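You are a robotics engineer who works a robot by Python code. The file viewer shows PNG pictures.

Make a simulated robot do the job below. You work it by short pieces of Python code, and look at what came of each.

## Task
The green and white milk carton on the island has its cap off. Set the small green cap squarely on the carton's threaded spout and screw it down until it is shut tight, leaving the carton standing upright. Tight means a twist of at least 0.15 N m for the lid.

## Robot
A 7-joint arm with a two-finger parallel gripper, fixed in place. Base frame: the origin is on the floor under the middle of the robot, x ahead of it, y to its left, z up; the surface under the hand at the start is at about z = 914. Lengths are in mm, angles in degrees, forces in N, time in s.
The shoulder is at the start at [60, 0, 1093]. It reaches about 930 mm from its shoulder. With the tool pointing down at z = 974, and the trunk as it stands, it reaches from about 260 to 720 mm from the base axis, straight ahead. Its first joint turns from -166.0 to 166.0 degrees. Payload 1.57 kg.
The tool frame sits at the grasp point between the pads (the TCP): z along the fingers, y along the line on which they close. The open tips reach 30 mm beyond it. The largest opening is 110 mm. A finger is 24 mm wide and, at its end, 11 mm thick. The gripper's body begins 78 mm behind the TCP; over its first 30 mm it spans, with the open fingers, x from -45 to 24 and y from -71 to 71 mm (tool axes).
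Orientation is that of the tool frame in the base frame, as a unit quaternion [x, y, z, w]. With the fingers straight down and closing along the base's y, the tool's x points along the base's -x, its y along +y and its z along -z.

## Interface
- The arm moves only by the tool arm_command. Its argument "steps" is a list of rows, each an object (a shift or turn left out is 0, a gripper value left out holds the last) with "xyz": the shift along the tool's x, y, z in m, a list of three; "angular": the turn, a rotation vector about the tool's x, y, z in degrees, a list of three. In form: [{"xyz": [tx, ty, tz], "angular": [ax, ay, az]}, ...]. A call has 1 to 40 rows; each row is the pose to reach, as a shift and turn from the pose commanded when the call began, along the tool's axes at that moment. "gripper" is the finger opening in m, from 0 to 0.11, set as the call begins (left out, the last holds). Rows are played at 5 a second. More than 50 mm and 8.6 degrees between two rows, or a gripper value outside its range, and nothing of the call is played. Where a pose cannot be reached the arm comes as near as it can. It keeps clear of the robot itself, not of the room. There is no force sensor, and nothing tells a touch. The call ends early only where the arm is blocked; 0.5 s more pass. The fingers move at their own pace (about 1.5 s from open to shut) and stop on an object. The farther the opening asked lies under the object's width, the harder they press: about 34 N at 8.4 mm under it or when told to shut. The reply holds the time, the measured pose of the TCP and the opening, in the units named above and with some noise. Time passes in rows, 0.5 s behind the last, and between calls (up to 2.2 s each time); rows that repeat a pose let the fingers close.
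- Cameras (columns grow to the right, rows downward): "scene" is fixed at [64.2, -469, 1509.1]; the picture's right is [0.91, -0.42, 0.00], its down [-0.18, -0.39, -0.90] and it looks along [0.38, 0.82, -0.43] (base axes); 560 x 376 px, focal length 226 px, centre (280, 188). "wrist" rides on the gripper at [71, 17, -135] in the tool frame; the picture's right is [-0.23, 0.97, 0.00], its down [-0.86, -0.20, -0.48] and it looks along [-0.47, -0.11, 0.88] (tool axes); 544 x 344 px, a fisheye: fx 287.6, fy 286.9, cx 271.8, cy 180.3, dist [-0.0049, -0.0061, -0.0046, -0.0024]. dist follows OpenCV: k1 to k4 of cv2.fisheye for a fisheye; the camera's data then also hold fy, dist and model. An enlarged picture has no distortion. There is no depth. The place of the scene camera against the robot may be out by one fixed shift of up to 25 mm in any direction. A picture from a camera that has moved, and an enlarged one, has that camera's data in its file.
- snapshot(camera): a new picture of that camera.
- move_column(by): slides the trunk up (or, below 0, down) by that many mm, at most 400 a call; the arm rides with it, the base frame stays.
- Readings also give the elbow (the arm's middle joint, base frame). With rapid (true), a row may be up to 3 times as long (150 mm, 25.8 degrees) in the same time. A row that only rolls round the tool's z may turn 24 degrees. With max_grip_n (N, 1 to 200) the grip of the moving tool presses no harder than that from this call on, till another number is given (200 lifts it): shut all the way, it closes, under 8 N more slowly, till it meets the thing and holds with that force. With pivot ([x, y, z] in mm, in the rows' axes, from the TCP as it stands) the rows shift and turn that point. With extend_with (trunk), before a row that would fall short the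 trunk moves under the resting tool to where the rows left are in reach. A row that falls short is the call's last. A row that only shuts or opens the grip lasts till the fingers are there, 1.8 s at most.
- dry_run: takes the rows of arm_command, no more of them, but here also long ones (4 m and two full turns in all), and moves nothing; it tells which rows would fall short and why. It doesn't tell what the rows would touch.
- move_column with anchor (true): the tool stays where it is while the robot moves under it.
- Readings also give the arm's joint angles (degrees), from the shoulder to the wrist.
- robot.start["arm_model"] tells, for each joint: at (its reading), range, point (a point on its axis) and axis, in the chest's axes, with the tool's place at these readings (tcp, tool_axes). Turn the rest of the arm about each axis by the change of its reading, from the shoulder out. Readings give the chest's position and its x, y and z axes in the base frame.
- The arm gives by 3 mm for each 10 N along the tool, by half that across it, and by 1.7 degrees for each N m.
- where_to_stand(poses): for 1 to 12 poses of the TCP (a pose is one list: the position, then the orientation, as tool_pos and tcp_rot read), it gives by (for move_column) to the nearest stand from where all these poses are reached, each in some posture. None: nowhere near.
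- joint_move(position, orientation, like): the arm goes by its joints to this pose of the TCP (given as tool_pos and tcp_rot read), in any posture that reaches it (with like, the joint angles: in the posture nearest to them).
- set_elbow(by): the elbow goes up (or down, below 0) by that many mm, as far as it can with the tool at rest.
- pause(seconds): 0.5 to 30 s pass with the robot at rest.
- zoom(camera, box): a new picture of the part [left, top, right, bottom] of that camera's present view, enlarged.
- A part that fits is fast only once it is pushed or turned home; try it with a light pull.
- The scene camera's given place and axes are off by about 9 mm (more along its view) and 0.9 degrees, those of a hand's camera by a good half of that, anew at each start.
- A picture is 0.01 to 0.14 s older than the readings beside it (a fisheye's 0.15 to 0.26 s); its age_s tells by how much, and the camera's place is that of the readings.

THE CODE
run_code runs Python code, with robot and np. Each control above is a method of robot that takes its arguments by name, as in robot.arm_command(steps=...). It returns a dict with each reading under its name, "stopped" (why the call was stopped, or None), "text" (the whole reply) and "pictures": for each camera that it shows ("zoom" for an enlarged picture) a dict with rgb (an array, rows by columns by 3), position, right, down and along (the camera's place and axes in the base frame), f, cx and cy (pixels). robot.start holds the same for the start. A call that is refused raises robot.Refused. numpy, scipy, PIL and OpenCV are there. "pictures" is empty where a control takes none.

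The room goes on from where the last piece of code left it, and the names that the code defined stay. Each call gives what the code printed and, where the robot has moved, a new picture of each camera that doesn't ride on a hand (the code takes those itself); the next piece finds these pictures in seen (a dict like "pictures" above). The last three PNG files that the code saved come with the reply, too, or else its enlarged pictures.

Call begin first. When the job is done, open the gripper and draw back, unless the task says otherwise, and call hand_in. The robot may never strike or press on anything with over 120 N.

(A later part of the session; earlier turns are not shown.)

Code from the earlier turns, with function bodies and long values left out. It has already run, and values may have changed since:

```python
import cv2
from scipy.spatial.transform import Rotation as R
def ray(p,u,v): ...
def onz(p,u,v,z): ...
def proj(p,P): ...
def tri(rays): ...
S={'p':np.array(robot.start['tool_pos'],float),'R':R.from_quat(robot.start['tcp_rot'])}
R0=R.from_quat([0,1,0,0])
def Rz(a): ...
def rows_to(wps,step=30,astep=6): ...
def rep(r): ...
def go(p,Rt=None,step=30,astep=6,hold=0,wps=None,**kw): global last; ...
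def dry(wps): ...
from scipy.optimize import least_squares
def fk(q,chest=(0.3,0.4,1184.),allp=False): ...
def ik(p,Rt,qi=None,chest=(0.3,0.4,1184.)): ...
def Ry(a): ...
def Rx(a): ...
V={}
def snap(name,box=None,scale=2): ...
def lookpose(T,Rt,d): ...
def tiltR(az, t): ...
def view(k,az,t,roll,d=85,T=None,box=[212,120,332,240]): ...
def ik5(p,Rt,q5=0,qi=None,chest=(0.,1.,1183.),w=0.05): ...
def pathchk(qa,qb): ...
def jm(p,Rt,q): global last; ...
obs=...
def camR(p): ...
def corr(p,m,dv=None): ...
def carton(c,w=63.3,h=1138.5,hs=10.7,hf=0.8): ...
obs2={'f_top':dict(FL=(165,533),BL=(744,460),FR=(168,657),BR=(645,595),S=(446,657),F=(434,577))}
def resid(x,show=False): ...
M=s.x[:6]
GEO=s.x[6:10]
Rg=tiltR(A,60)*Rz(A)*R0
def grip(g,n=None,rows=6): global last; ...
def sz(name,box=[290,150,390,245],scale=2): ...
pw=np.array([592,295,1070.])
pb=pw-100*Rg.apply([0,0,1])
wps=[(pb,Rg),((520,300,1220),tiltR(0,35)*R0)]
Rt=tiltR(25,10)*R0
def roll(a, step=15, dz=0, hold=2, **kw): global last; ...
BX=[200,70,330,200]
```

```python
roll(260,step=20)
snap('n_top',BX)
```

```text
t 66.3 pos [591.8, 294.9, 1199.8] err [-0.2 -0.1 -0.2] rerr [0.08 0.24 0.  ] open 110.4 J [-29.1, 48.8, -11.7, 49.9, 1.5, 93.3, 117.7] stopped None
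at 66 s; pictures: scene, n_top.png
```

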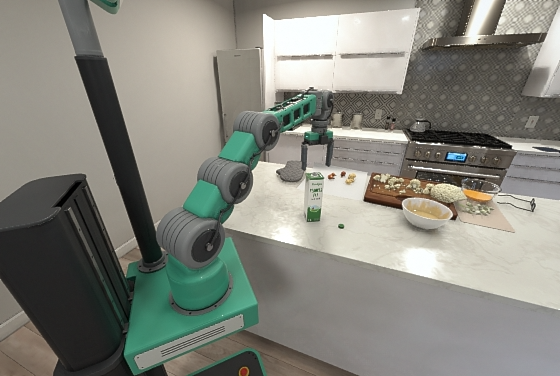

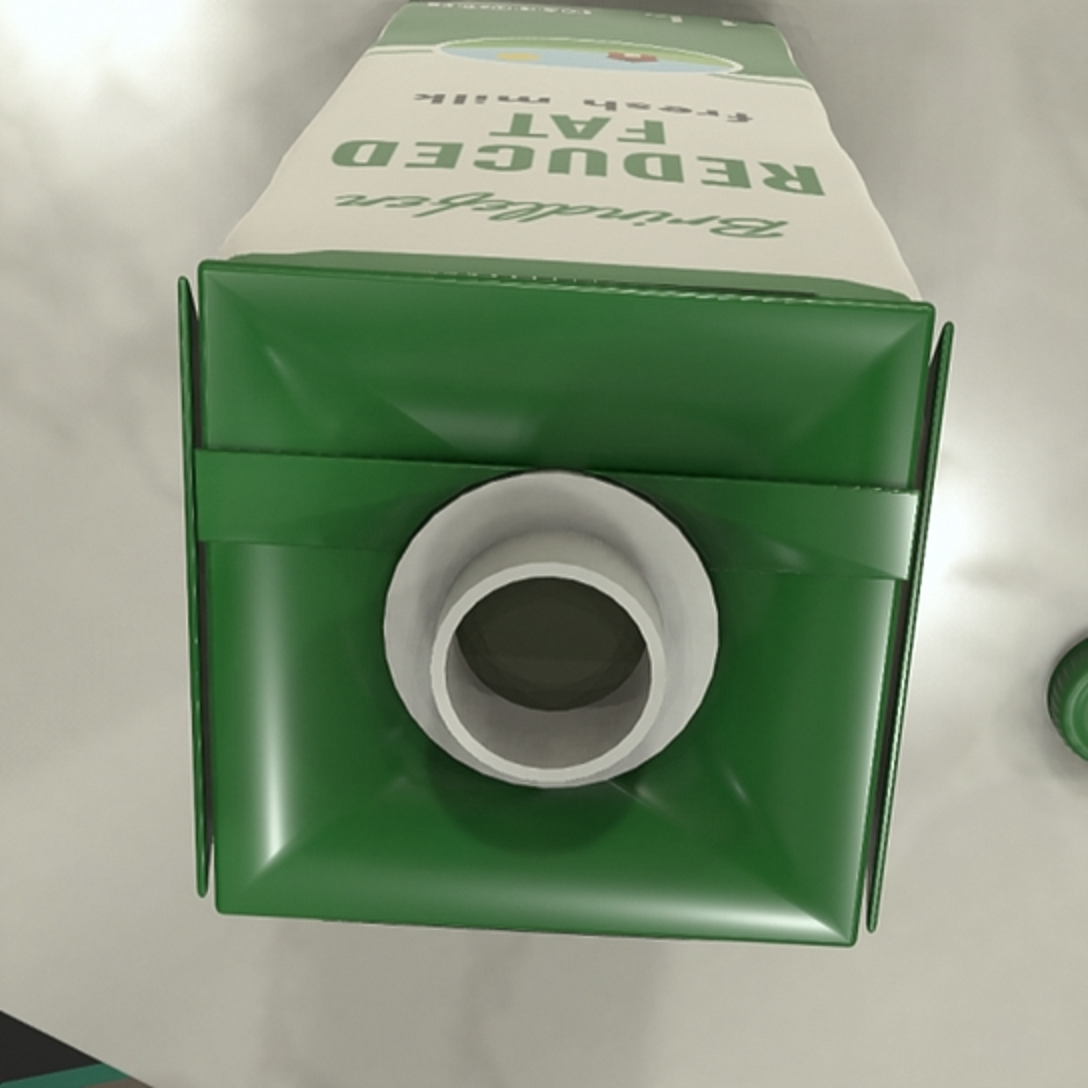

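```python
obs3={'j_top':dict(FL=(110,71),BL=(816,81),BR=(741,652),FR=(132,656),S=(462,446),F=(454,388)),
'k_top':dict(FL=(233,203),BL=(967,244),BR=(884,898),FR=(246,865),S=(581,616),F=(582,576),CAP=(118,741)),
'l_top':dict(FR=(278,240),FL=(1008,281),BL=(921,922),BR=(286,891),S=(624,647),F=(624,606)),
'm_top':dict(BR=(203,347),FR=(919,264),FL=(951,911),BL=(326,972),S=(599,688),F=(600,646),bFR=(765,12),bBR=(406,52)),
'n_top':dict(BL=(199,262),BR=(934,304),FR=(855,945),FL=(217,911),S=(548,672),F=(552,629))}
OB={}
for gi,o in enumerate([obs,obs2,obs3]):
    for k in o: OB[k]=(gi,k,o[k])
OB['a_bot']=(0,'a_top',dict(CAP=(242,596),bFL=(558,399),bBL=(949,417)))
OB['h']=(1,'h',dict(CAP=(324,86),bFL=(424,58),bBL=(556,23)))
def fitall(OB,x0=None):
    poses=sorted({v[1] for v in OB.values()});ng=max(v[0] for v in OB.values())+1
    def res(x):
        m=x[:6];geo=x[6:10];cap=x[10:13];zt=x[13];cs=x[14:14+3*ng].reshape(-1,3);dvs=x[14+3*ng:].reshape(-1,6);out=[]
        for k,(gi,pk,o) in OB.items():
            G={}
            if gi>=0:
                G=carton(cs[gi],*geo)
                for n in ('FL','FR','BL','BR'):G['b'+n]=np.r_[G[n][:2],zt]
            G['CAP']=cap
            pc=corr(V[k],m,dvs[poses.index(pk)])
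            for n,(u,v) in o.items(): out+=list((proj(pc,G[n])-np.array([(u-.5)/2,(v-.5)/2]))/(2 if n[0]=='b' else 1))
        out+=list((dvs[:,:3]/0.5).ravel())+list((dvs[:,3:]/0.12).ravel())+list(m[:3]/4)+list(m[3:]/0.4)+[(zt-914.5)/3]
        return np.array(out)
    xi=np.r_[M,GEO,674,176,925,914,np.array([[697,257,-16],[742,239,-16],[592,295,-16]])[:ng].ravel(),np.zeros(6*len(poses))]
    s=least_squares(res,xi);sd=np.sqrt(np.diag(np.linalg.inv(s.jac.T@s.jac)))
    print('cost',s.cost,len(s.fun)-len(xi))
    for nm,sl in dict(M=slice(0,6),geo=slice(6,10),cap=slice(10,14),cs=slice(14,14+3*ng)).items():print(nm,s.x[sl],'+-',sd[sl])
    print(dict(zip(poses,s.x[14+3*ng:].reshape(-1,6))))
    return s.x
X=fitall(OB);M=X[:6];GEO=X[6:10]
```

```text
cost 55.135294955931435 146
M [ 2.21  2.1  -6.18  0.81 -0.06 -0.17] +- [0.45 0.65 1.36 0.08 0.11 0.14]
geo [  65.71 1134.77   11.47    0.87] +- [0.36 1.   0.13 0.12]
cap [671.71 176.8  923.48 912.9 ] +- [0.83 0.78 1.9  1.65]
cs [696.75 257.18 -16.19 741.02 238.79 -16.18 589.7  294.61 -16.26] +- [0.42 0.29 0.17 0.94 0.46 0.22 0.24 0.23 0.17]
{'a_top': array([ 0.79,  0.28, -0.03,  0.03, -0.06, -0.04]), 'b_top': array([-0.87,  0.17, -0.38,  0.03,  0.09,  0.1 ]), 'c_top': array([ 0.39, -0.07,  0.81, -0.02, -0.07, -0.13]), 'd_top': array([ 0.24, -0.11,  0.44,  0.03, -0.03,  0.03]), 'e_top': array([-0.41, -0.34, -0.17, -0.06,  0.06,  0.07]), 'f_top': array([ 0.35, -0.23,  0.17, -0.04,  0.1 , -0.  ]), 'g_top': array([-0.3 ,  0.08, -0.01,  0.05,  0.04, -0.01]), 'h': array([-0.14,  0.02, -0.1 ,  0.01,  0.03, -0.  ]), 'j_top': array([ 0.11, -0.59, -0.28, -0.03,  0.05, -0.01]), 'k_top': array([-0.22, -0.34,  0.48,  0.03,  0.04, -0.02]), 'l_top': array([ 0.12, -0.03,  0.18,  0.02, -0.01, -0.02]), 'm_top': array([-0.44,  0.18,  0.4 ,  0.08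,  0.  ,  0.06]), 'n_top': array([ 0.36,  0.99, -1.46,  0.06, -0.03, -0.02])}
at 66 s; pictures: none, as the robot has not moved
```

```python
roll(-215,step=20,hold=0,gripper=0.05)
Rc=S['R'];print(Rc.as_quat(),(Rz(125)*R0).as_quat())
wps=[((590,150,1200),Rc),((640,150,1110),Rc),((671.7,176.8,1040),Rc),((671.7,176.8,990),Rc)]
dry(wps+[((671.7,176.8,944),Rc)])
go(None,wps=wps,step=20,hold=3)
snap('o_top',BX);snap('o');sz('z7',[280,140,390,245])
```

```text
t 69.2 pos [591.8, 294.9, 1199.7] err [-0.2 -0.1 -0.3] rerr [-0.15 -0.05  0.13] open 58.1 J [-28.6, 48.4, -11.2, 49.8, -3.7, 93.1, -92.7] stopped None
[-0.89  0.46  0.    0.  ] [-0.89  0.46  0.    0.  ]
every row is in reach
t 74.6 pos [671.9, 178.2, 989.4] err [ 0.2  1.4 -0.6] rerr [-0.05  0.15 -0.03] open 50.0 J [-16.2, 55.6, -0.7, 56.1, 0.0, 69.1, -108.8] stopped None
at 75 s; pictures: scene, o_top.png, o.png, z7.png
```

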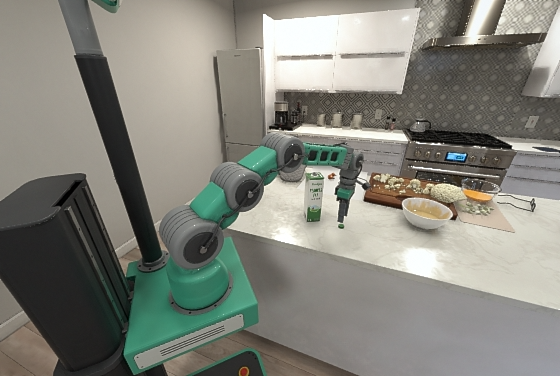

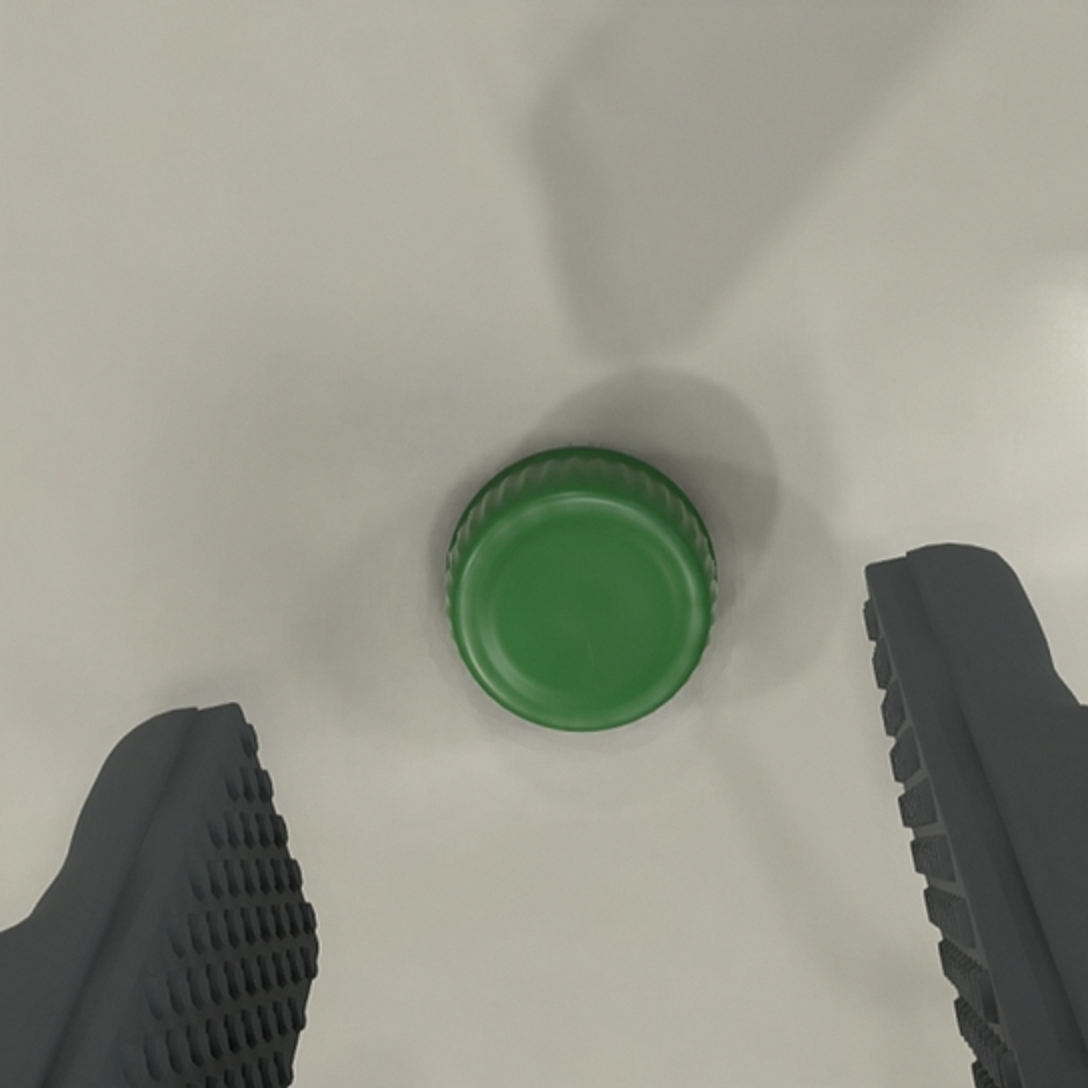

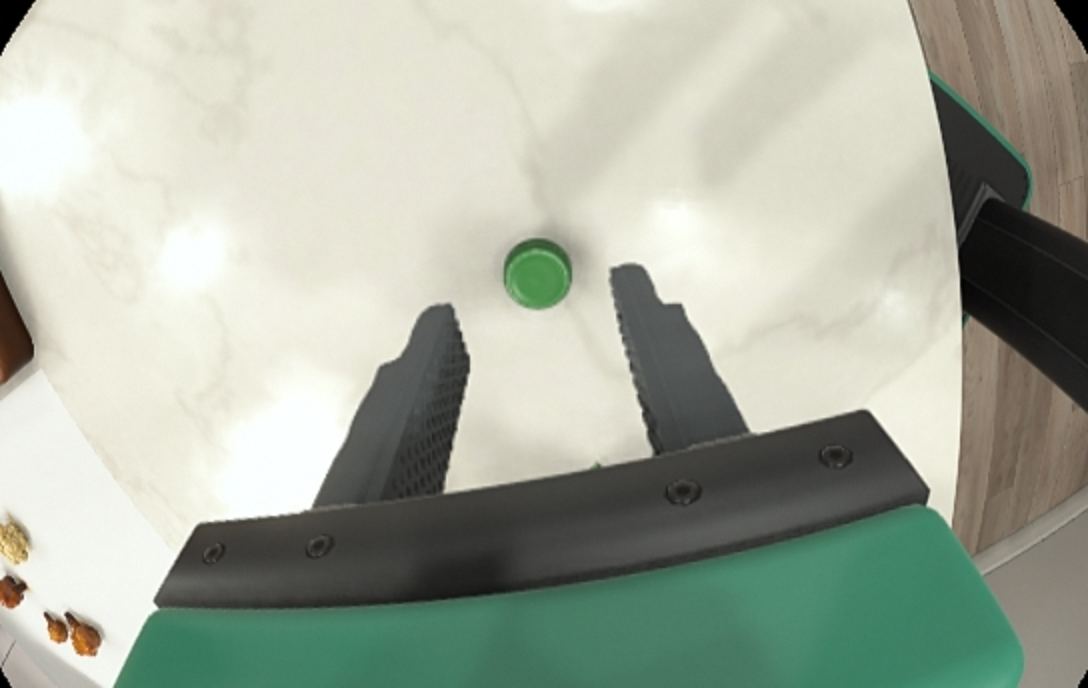

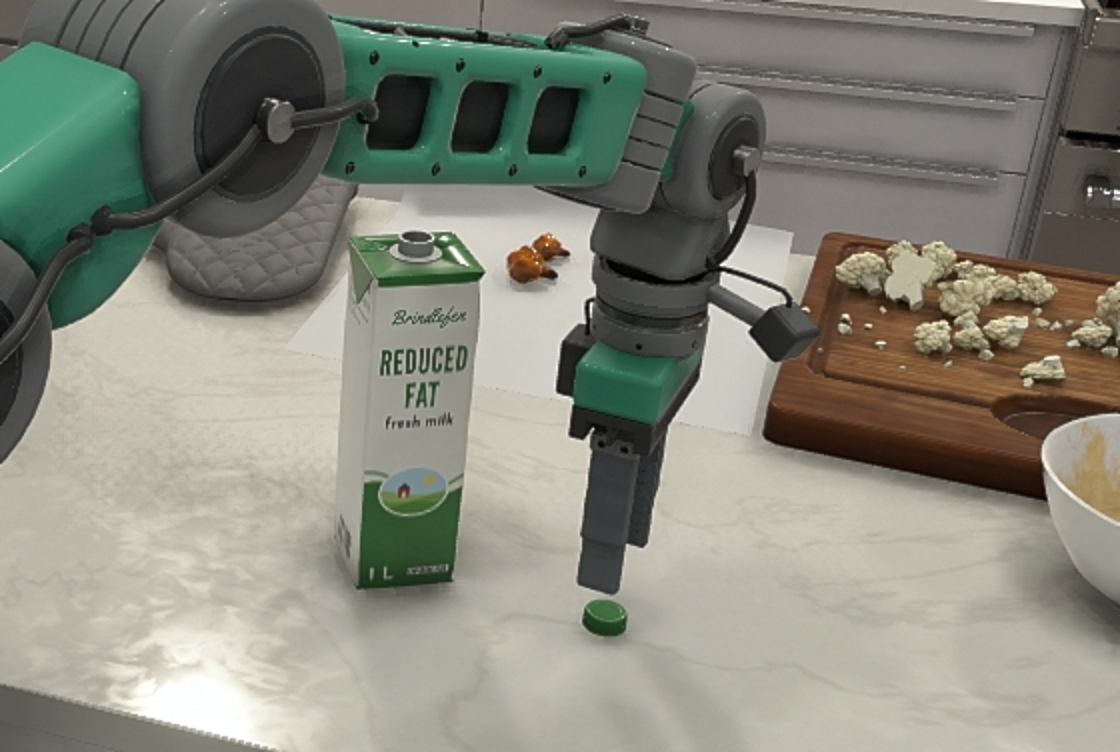

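```python
def greenmask(p):
    im=p['rgb'].astype(float)
    g=im[...,1]-(im[...,0]+im[...,2])/2
    return g/(im.sum(2)/3+10)
def cap_contour(p,thr=0.2,seed=None):
    m=(cv2.GaussianBlur(greenmask(p),(3,3),0)>thr).astype(np.uint8)
    m=cv2.morphologyEx(m,cv2.MORPH_CLOSE,np.ones((5,5),np.uint8))
    cs,_=cv2.findContours(m,cv2.RETR_EXTERNAL,cv2.CHAIN_APPROX_NONE)
    if seed is None:c=max(cs,key=cv2.contourArea)
    else:c=[c for c in cs if cv2.pointPolygonTest(c,seed,False)>=0][0]
    return c[:,0,:].astype(float)
def projs(p,Ps):
    q=Ps-np.array(p['position']);c=q@camR(p)
    return np.c_[p['cx']+p['f']*c[:,0]/c[:,2],p['cy']+p['f']*c[:,1]/c[:,2]]
th=np.linspace(0,2*np.pi,90,endpoint=False);circ=np.c_[np.cos(th),np.sin(th),0*th]
dirs=np.c_[np.cos(th),np.sin(th)][::3]
def cyl_support(p,x,y,zb,r,h,rt=None,Rm=None):
    rt=r if rt is None else rt
    P=np.r_[circ*r,circ*rt+[0,0,h]]
    if Rm is not None:P=Rm.apply(P)
    return (projs(p,P+[x,y,zb])@dirs.T).max(0)
roll(30,step=10,hold=3);snap('p_top',BX)
roll(-30,step=10,hold=3);snap('q_top',BX)
for k in ('o_top','p_top','q_top'):
    pc=corr(V[k],M);sup=(cap_contour(V[k])@dirs.T).max(0)+0.3
    f=lambda x:cyl_support(pc,x[0],x[1],913.5,x[2],x[3],x[4])-sup
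    ss=least_squares(f,[672,177,13,11,12.5]);print(k,ss.x,np.std(ss.fun))
OB['o_top']=(-1,'o_top',dict(CAP=(580,611)))
X=fitall(OB)
```

```text
t 75.9 pos [671.7, 177.8, 989.5] err [ 0.   1.  -0.5] rerr [-0.   -0.   -0.06] open 50.0 J [-16.1, 55.2, -0.2, 56.0, 0.0, 69.0, -78.8] stopped None
t 77.2 pos [671.8, 178.1, 989.4] err [ 0.1  1.3 -0.6] rerr [-0.1   0.05 -0.13] open 50.0 J [-16.2, 55.2, 0.2, 55.6, 0.1, 69.2, -108.8] stopped None
o_top [672.32 177.16  13.79   9.13  13.09] 0.1832085159334466
p_top [673.39 177.88  13.72   9.07  13.07] 0.22462168827276754
q_top [672.29 177.95  13.71   9.32  13.02] 0.2075291404837551
cost 55.49426464649622 148
M [ 2.16  1.93 -5.8   0.8  -0.04 -0.19] +- [0.45 0.58 1.18 0.08 0.11 0.13]
geo [  65.64 1134.63   11.45    0.87] +- [0.34 0.92 0.13 0.12]
cap [672.07 176.93 923.26 913.16] +- [0.44 0.39 1.15 1.62]
cs [696.81 257.22 -16.17 741.07 238.87 -16.16 589.73 294.63 -16.24] +- [0.41 0.27 0.17 0.91 0.45 0.21 0.23 0.23 0.17]
{'a_top': array([ 0.85,  0.29, -0.05,  0.04, -0.06, -0.04]), 'b_top': array([-0.81,  0.17, -0.36,  0.03,  0.09,  0.1 ]), 'c_top': array([ 0.38, -0.08,  0.8 , -0.02, -0.07, -0.13]), 'd_top': array([ 0.27, -0.06,  0.46,  0.03, -0.04,  0.03]), 'e_top': array([-0.44, -0.33, -0.19, -0.05,  0.07,  0.08]), 'f_top': array([ 0.34, -0.23,  0.14, -0.04,  0.11, -0.  ]), 'g_top': array([-0.3 ,  0.09, -0.03,  0.06,  0.04, -0.01]), 'h': array([-0.13,  0.06, -0.12,  0.01,  0.03, -0.  ]), 'j_top': array([ 0.12, -0.63, -0.28, -0.04,  0.05, -0.01]), 'k_top': array([-0.22, -0.35,  0.5 ,  0.04,  0.01, -0.01]), 'l_top': array([ 0.18, -0.03,  0.2 ,  0.02, -0.01, -0.02]), 'm_top': array([-0.39,  0.22,  0.42,  0.09, -0.01,  0.07]), 'n_top': array([ 0.36,  1.02, -1.44,  0.06, -0.02, -0.02]), 'o_top': array([-0.22, -0.13, -0.02, -0.01,  0.01,  0.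  ])}
at 77 s; pictures: scene, p_top.png, q_top.png
```

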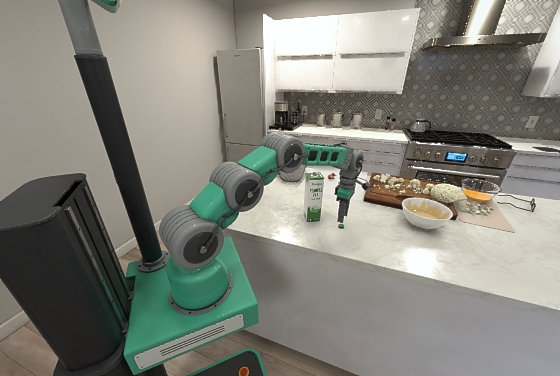

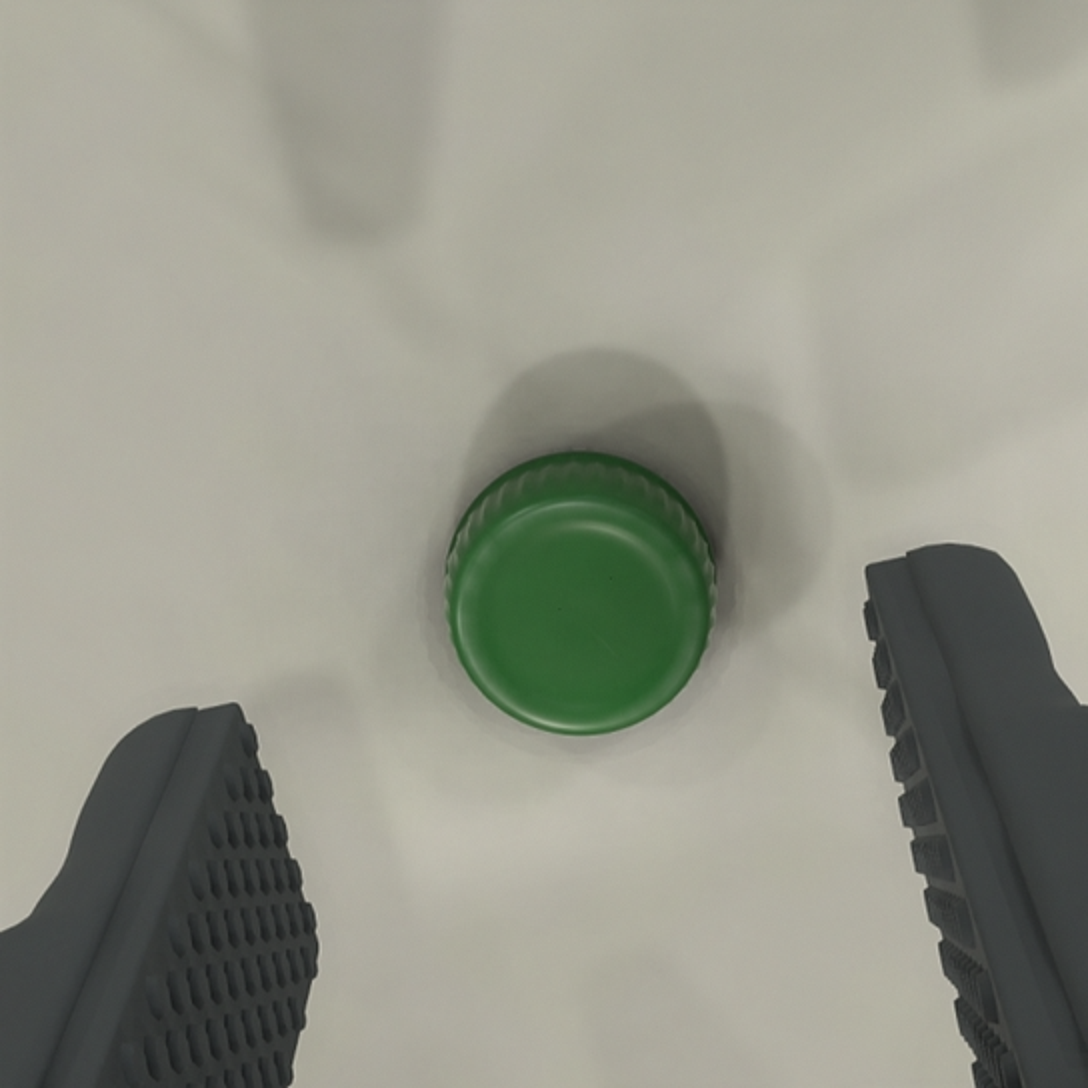

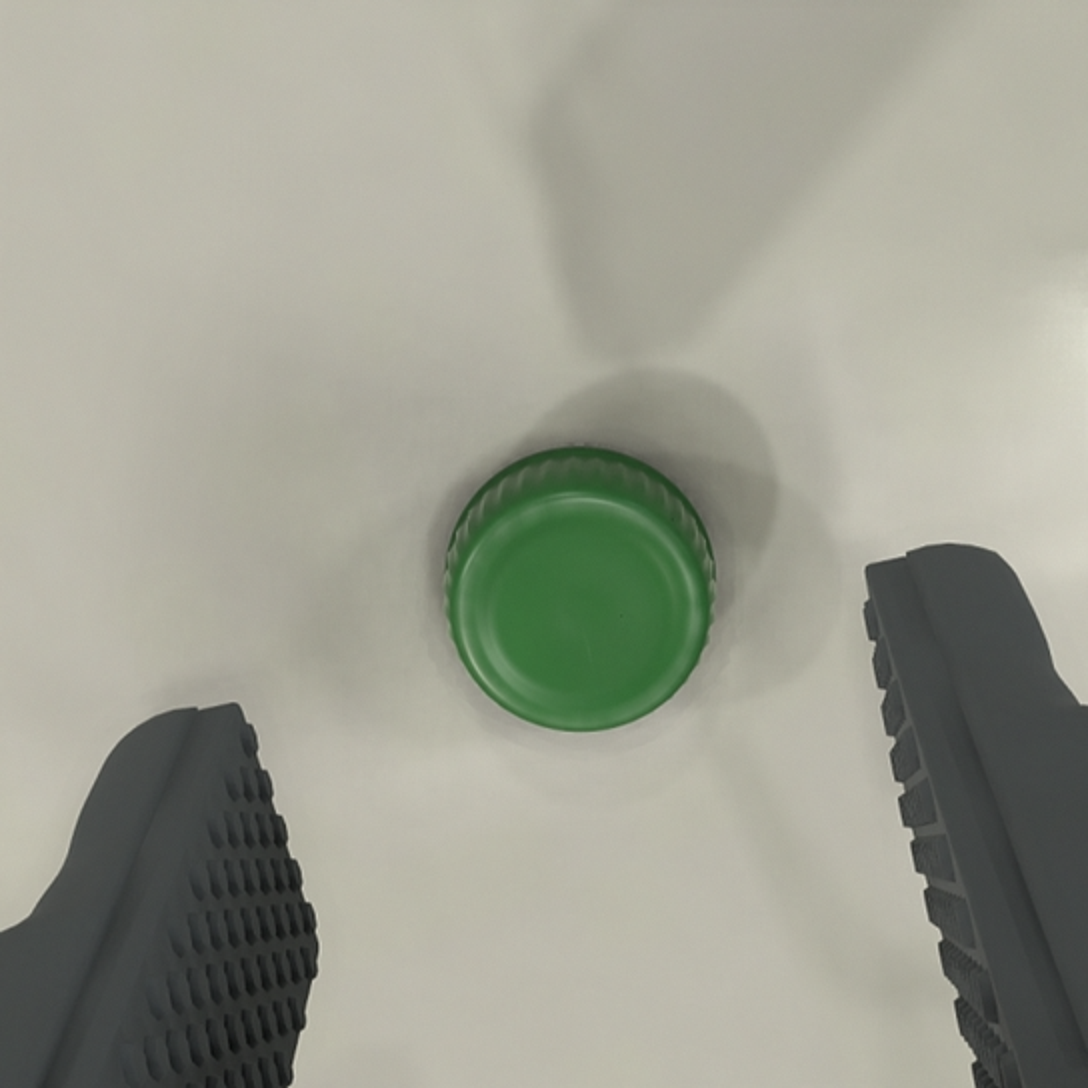

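```python
def zw(box=BX):
    return robot.zoom(camera='wrist',box=box)['pictures']['zoom']
def cen(p,seed=None):
    c=cap_contour(p,seed=seed).astype(np.float32);m=cv2.moments(c);return np.array([m['m10']/m['m00'],m['m01']/m['m00'],np.sqrt(m['m00']/np.pi)])
cp=np.array([672.6,177.3])
go((*cp,955),Rc,step=10,hold=2)
for zz in (950,947,945,943.5,942,940.5):
    go((*cp,zz),Rc,step=2,hold=2)
    p=zw();print('   ',zz,cen(p),p['position'])
snap('r_top',BX)
```

```text
t 78.5 pos [672.7, 177.2, 955.3] err [ 0.1 -0.1  0.3] rerr [-0.05  0.15 -0.18] open 50.0 J [-16.1, 57.6, 1.5, 55.1, 0.1, 66.0, -108.7] stopped None
t 79.6 pos [672.9, 176.3, 949.9] err [ 0.3 -1.  -0.1] rerr [-0.05  0.15 -0.18] open 50.0 J [-16.1, 57.9, 1.6, 55.0, 0.1, 65.6, -108.7] stopped None
    950 [293.34 375.05  81.68] [ 700.5  109.7 1085.9]
t 80.5 pos [672.4, 177.2, 946.4] err [-0.2 -0.1 -0.6] rerr [-0.05  0.15 -0.18] open 50.0 J [-16.2, 58.2, 1.7, 54.9, 0.1, 65.3, -108.7] stopped None
    947 [294.86 383.51  83.15] [ 701.2  109.  1082.8]
t 81.2 pos [672.9, 177.7, 945.1] err [0.3 0.4 0.1] rerr [-0.05  0.15 -0.18] open 50.0 J [-16.2, 58.4, 1.8, 54.8, 0.1, 65.1, -108.7] stopped None
    945 [295.63 388.57  84.05] [ 701.5  109.3 1079.8]
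t 81.9 pos [673.6, 177.0, 944.2] err [ 1.  -0.3  0.7] rerr [-0.   -0.   -0.18] open 50.2 J [-16.2, 58.4, 1.8, 54.9, 0.1, 65.0, -108.7] stopped None
    943.5 [295.45 390.06  84.3 ] [ 700.9  108.6 1078.6]
t 82.6 pos [673.9, 177.2, 944.1] err [ 1.3 -0.1  2.1] rerr [ 0.1  -0.05 -0.28] open 50.2 J [-16.2, 58.5, 1.8, 54.8, 0.0, 64.9, -108.6] stopped None
    942 [297.24 389.88  84.33] [ 701.   108.7 1078.5]
t 83.3 pos [673.9, 177.2, 944.1] err [ 1.3 -0.1  3.6] rerr [ 0.1  -0.05 -0.28] open 50.2 J [-16.1, 58.5, 1.8, 54.8, 0.0, 64.9, -108.6] stopped None
    940.5 [298.3  389.66  84.37] [ 701.   108.7 1078.5]
at 83 s; pictures: scene, r_top.png
```

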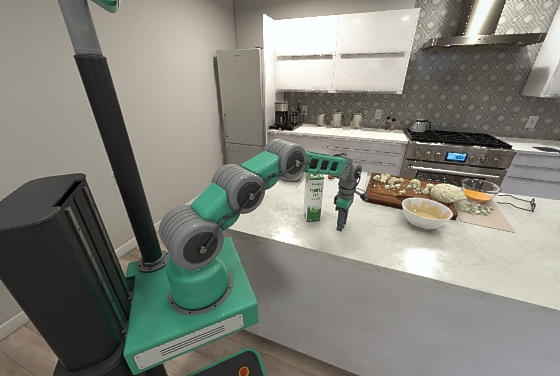

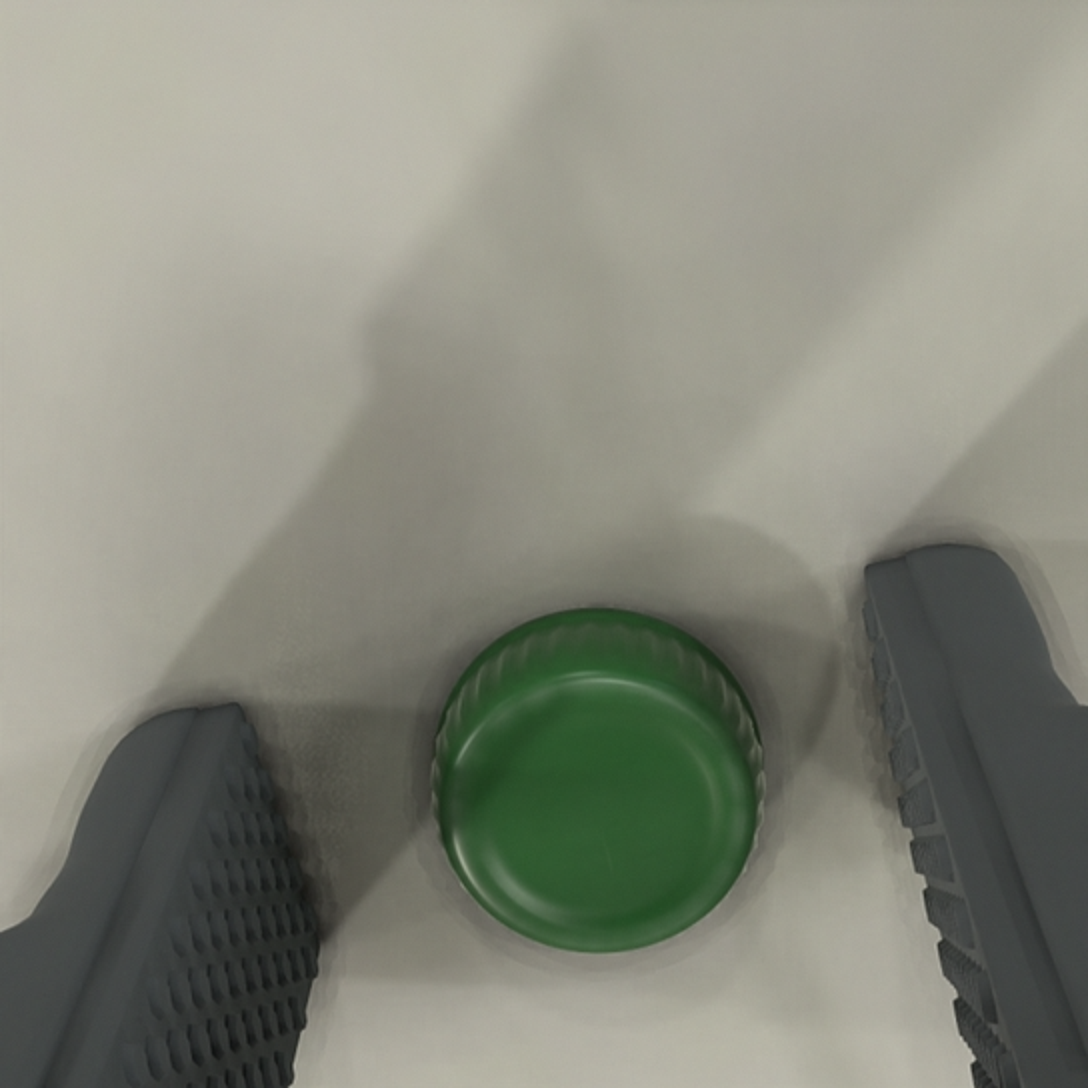

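```python
def mount(p,r):
    Rt=R.from_quat(r['tcp_rot']);return Rt.inv().apply(np.array(p['position'])-np.array(r['tool_pos'])),Rt.inv().as_matrix()@camR(p)
ms=[mount(V['r_top'],last)]+[mount(V[k],V[k+'_r']) for k in 'bcdefg']
for a,b in ms:print(a,b[:,2]*100,b[:,0]*100)
mp=np.array([71,17,-135.]);mR=np.mean([b for a,b in ms],0)
mp=np.median([a for a,b in ms],0);print(mp)
def intool(p):
    q=dict(p);q['position']=mp;q['right'],q['down'],q['along']=mR.T;return corr(q,M)
M=X[:6];GEO=X[6:10]
go((*cp,946.7),Rc,step=2,hold=3)
p=snap('s_top',BX)
def fitcap(p,zb):
    pt=intool(p);sup=(cap_contour(p)@dirs.T).max(0)+0.3
    f=lambda x:cyl_support(pt,x[0],x[1],zb,x[2],-x[3],x[4])-sup
    ss=least_squares(f,[0,0,13,10,12.5]);return ss.x,np.std(ss.fun)
print(fitcap(p,32.3),cen(p))
pt=intool(p)
print('finger corners',[ (lambda o,d:o+d*(30-o[2])/d[2])(*ray(pt,u/2,v/2)) for u,v in [(238,703),(866,567),(320,945)]])
```

```text
[  71.61   16.5  -134.5 ] [-46.54 -10.66  87.87] [-22.5   97.43  -0.09]
[  71.66   14.45 -135.82] [-46.36 -11.04  87.91] [-22.6   97.41   0.32]
[  70.99   18.22 -134.18] [-46.67 -11.14  87.74] [-22.73  97.38   0.27]
[  71.26   17.23 -133.96] [-46.48 -10.81  87.89] [-22.86  97.35  -0.1 ]
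[  70.16   16.85 -136.03] [-46.5  -10.75  87.87] [-22.68  97.39  -0.08]
[  70.16   16.81 -134.17] [-46.53 -10.68  87.87] [-22.62  97.41  -0.14]
[  68.53   15.59 -134.72] [-46.34 -10.8   87.96] [-22.7   97.39  -0.01]
[  70.99   16.81 -134.5 ]
t 84.8 pos [673.5, 177.4, 945.8] err [ 0.9  0.1 -0.9] rerr [-0.25  0.26 -0.18] open 50.0 J [-16.1, 58.1, 1.8, 54.9, 0.1, 65.3, -108.7] stopped None
(array([-0.28,  0.92, 13.37,  9.87, 12.59]), np.float64(0.36908858199345573)) [293.41 385.25  83.06]
finger corners [array([ 11.32, -25.63,  30.  ]), array([11.27, 26.29, 30.  ]), array([-11.71, -25.4 ,  30.  ])]
at 85 s; pictures: scene, s_top.png
```

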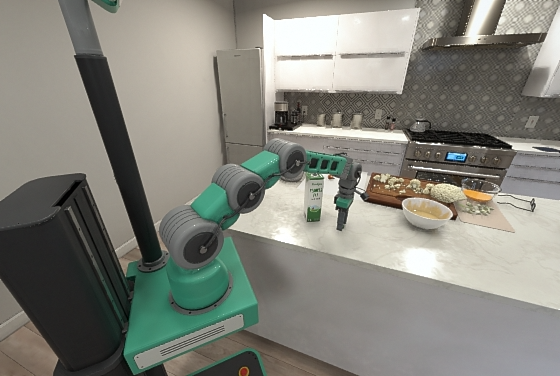

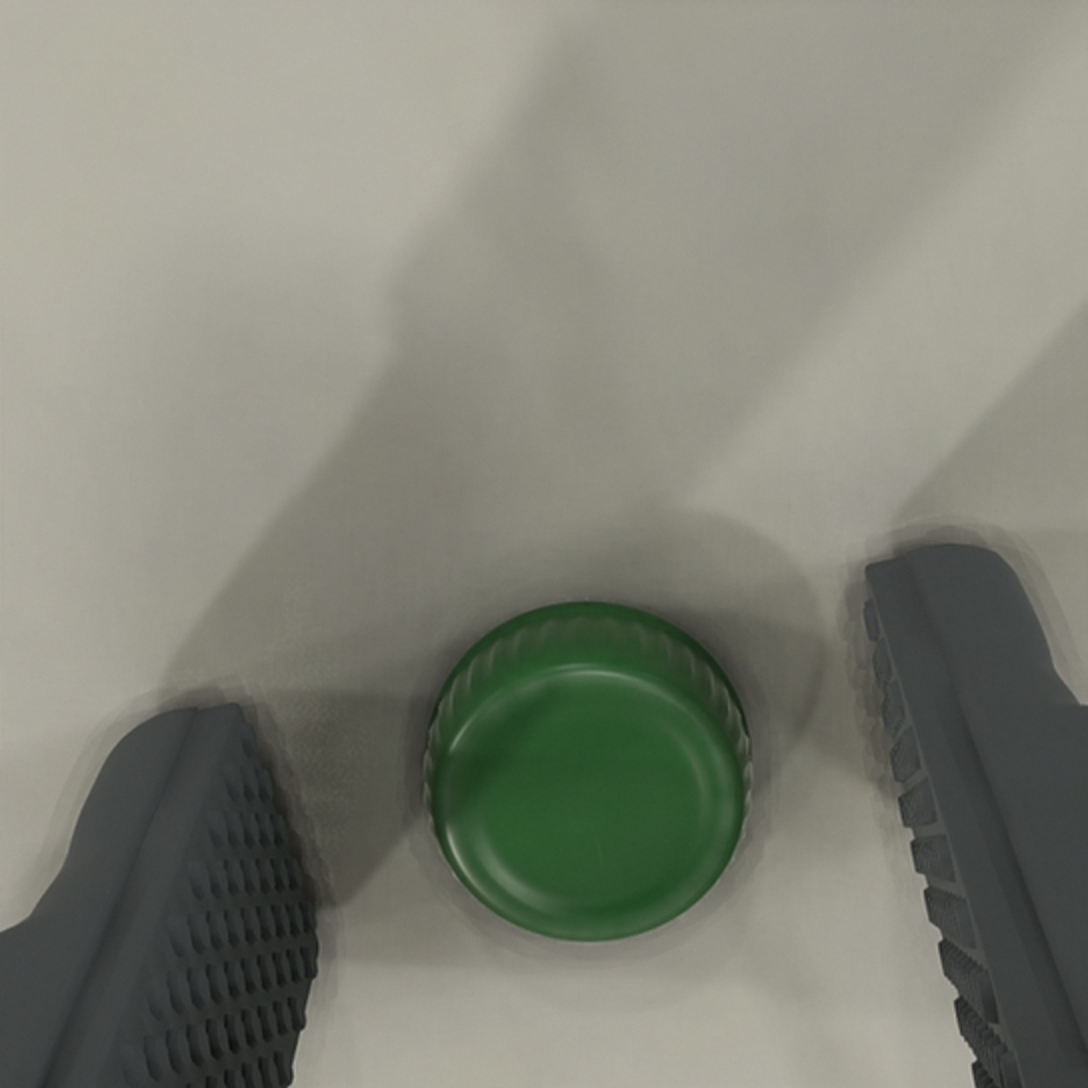

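```python
grip(0.0,12,8)
grip(0.0,34,4)
p=snap('t_top',BX)
go((*cp,990),Rc,step=8,hold=2)
p2=snap('u_top',BX)
print(cen(p),cen(p2))
sz('z8',[325,195,365,235])
```

```text
t 88.6 pos [671.9, 177.4, 946.4] err [-0.7  0.1 -0.3] rerr [-0.25  0.26 -0.18] open 26.7 J [-16.2, 58.4, 1.7, 54.7, 0.2, 65.4, -108.8] stopped None
t 89.5 pos [671.8, 177.2, 946.4] err [-0.8 -0.1 -0.3] rerr [-0.25  0.26 -0.18] open 26.3 J [-16.2, 58.3, 1.8, 54.7, 0.2, 65.4, -108.8] stopped None
t 91.2 pos [672.6, 177.7, 990.1] err [0.  0.4 0.1] rerr [-0.25  0.26 -0.18] open 26.3 J [-16.2, 55.3, 0.5, 54.8, 0.2, 69.6, -108.8] stopped None
[287.15 385.98  83.66] [287.68 386.63  82.03]
at 91 s; pictures: scene, t_top.png, u_top.png, z8.png
```

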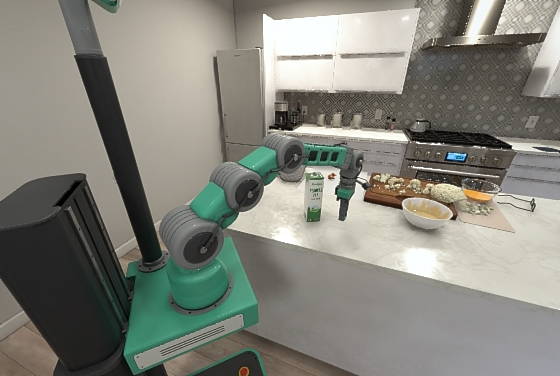

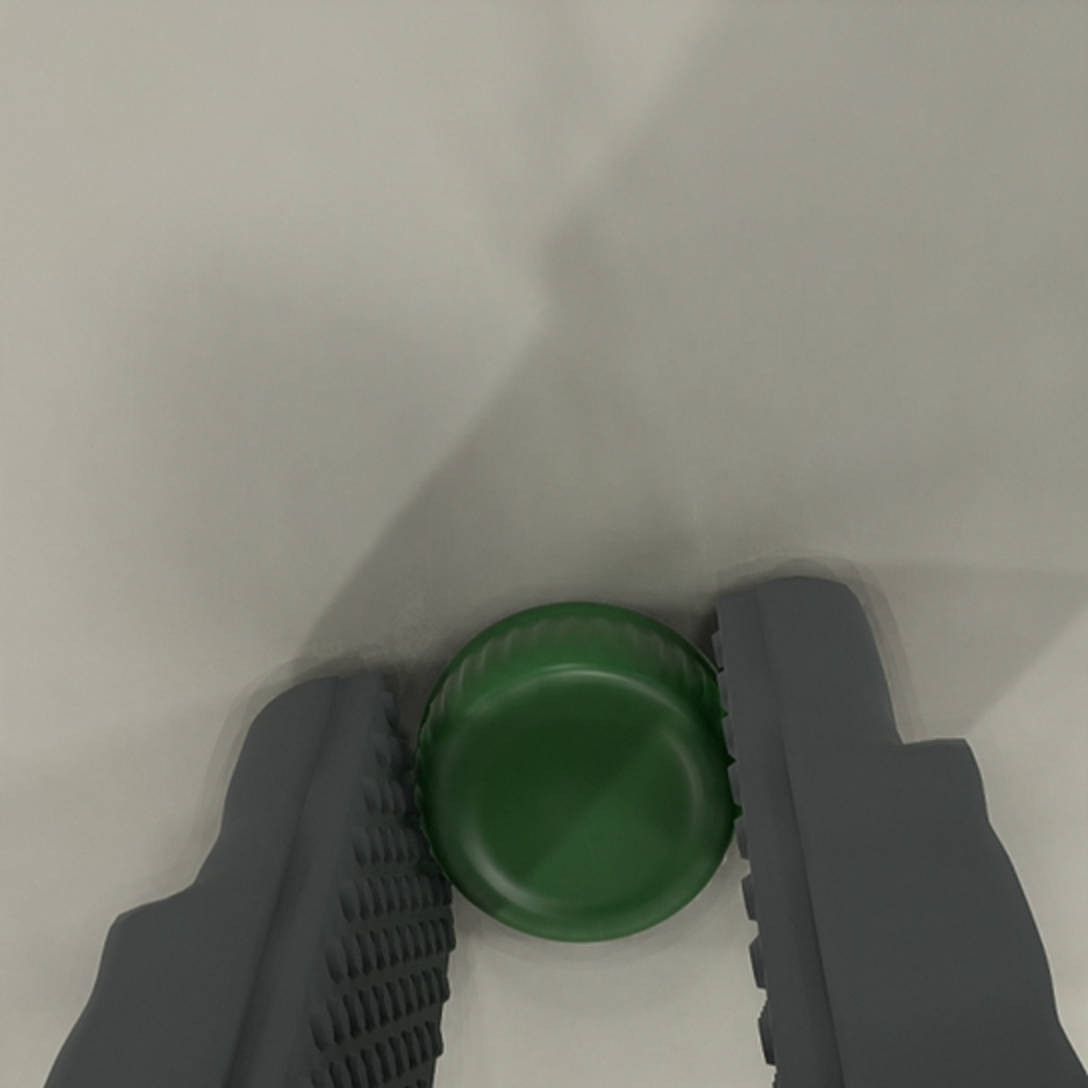

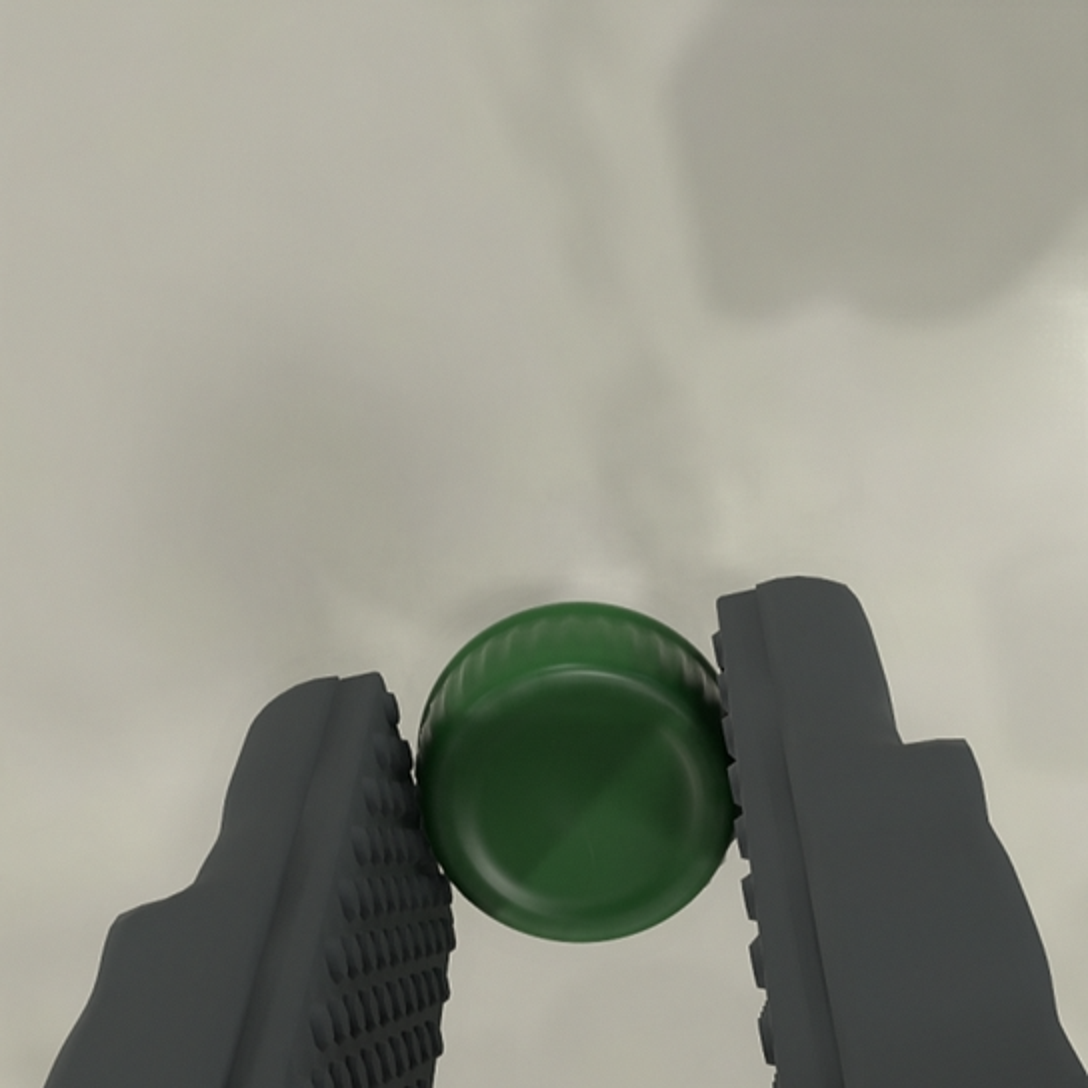

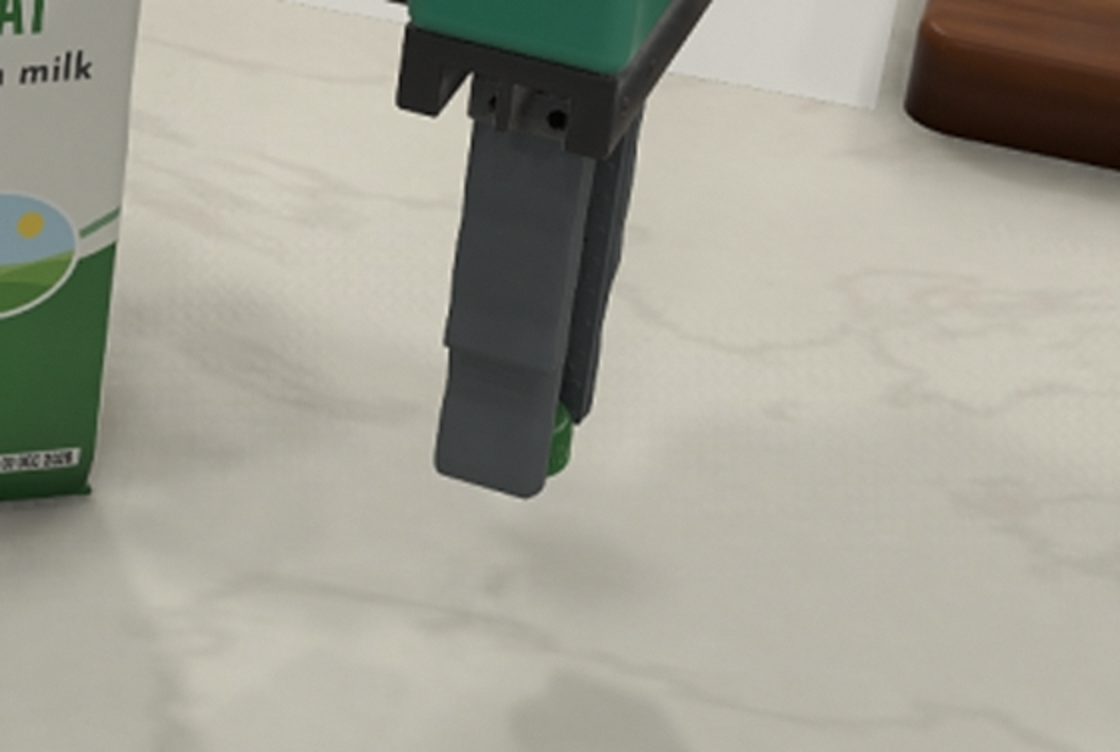

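```python
SP=np.array([589.7,294.6,1146.1])
wps=[((671.7,176.8,1040),Rc),((640,150,1110),Rc),((590,150,1205),Rc),((589.7,294.6,1205),Rc)]
dry(wps)
go(None,wps=wps,step=20,hold=2)
roll(-60,step=15,hold=3)
snap('v_top',BX);sz('z8',[290,140,340,190])
```

```text
every row is in reach
t 96.5 pos [589.5, 294.5, 1204.7] err [-0.2 -0.1 -0.3] rerr [ 0.1  -0.05 -0.03] open 26.3 J [-29.4, 45.1, -6.2, 48.3, 2.9, 92.8, -98.4] stopped None
t 98.3 pos [589.5, 293.0, 1204.0] err [-0.2 -1.6 -1. ] rerr [-0.01  0.23  0.04] open 26.3 J [-29.1, 45.9, -7.2, 48.3, 0.2, 93.2, -156.1] stopped None
at 98 s; pictures: scene, v_top.png, z8.png
```

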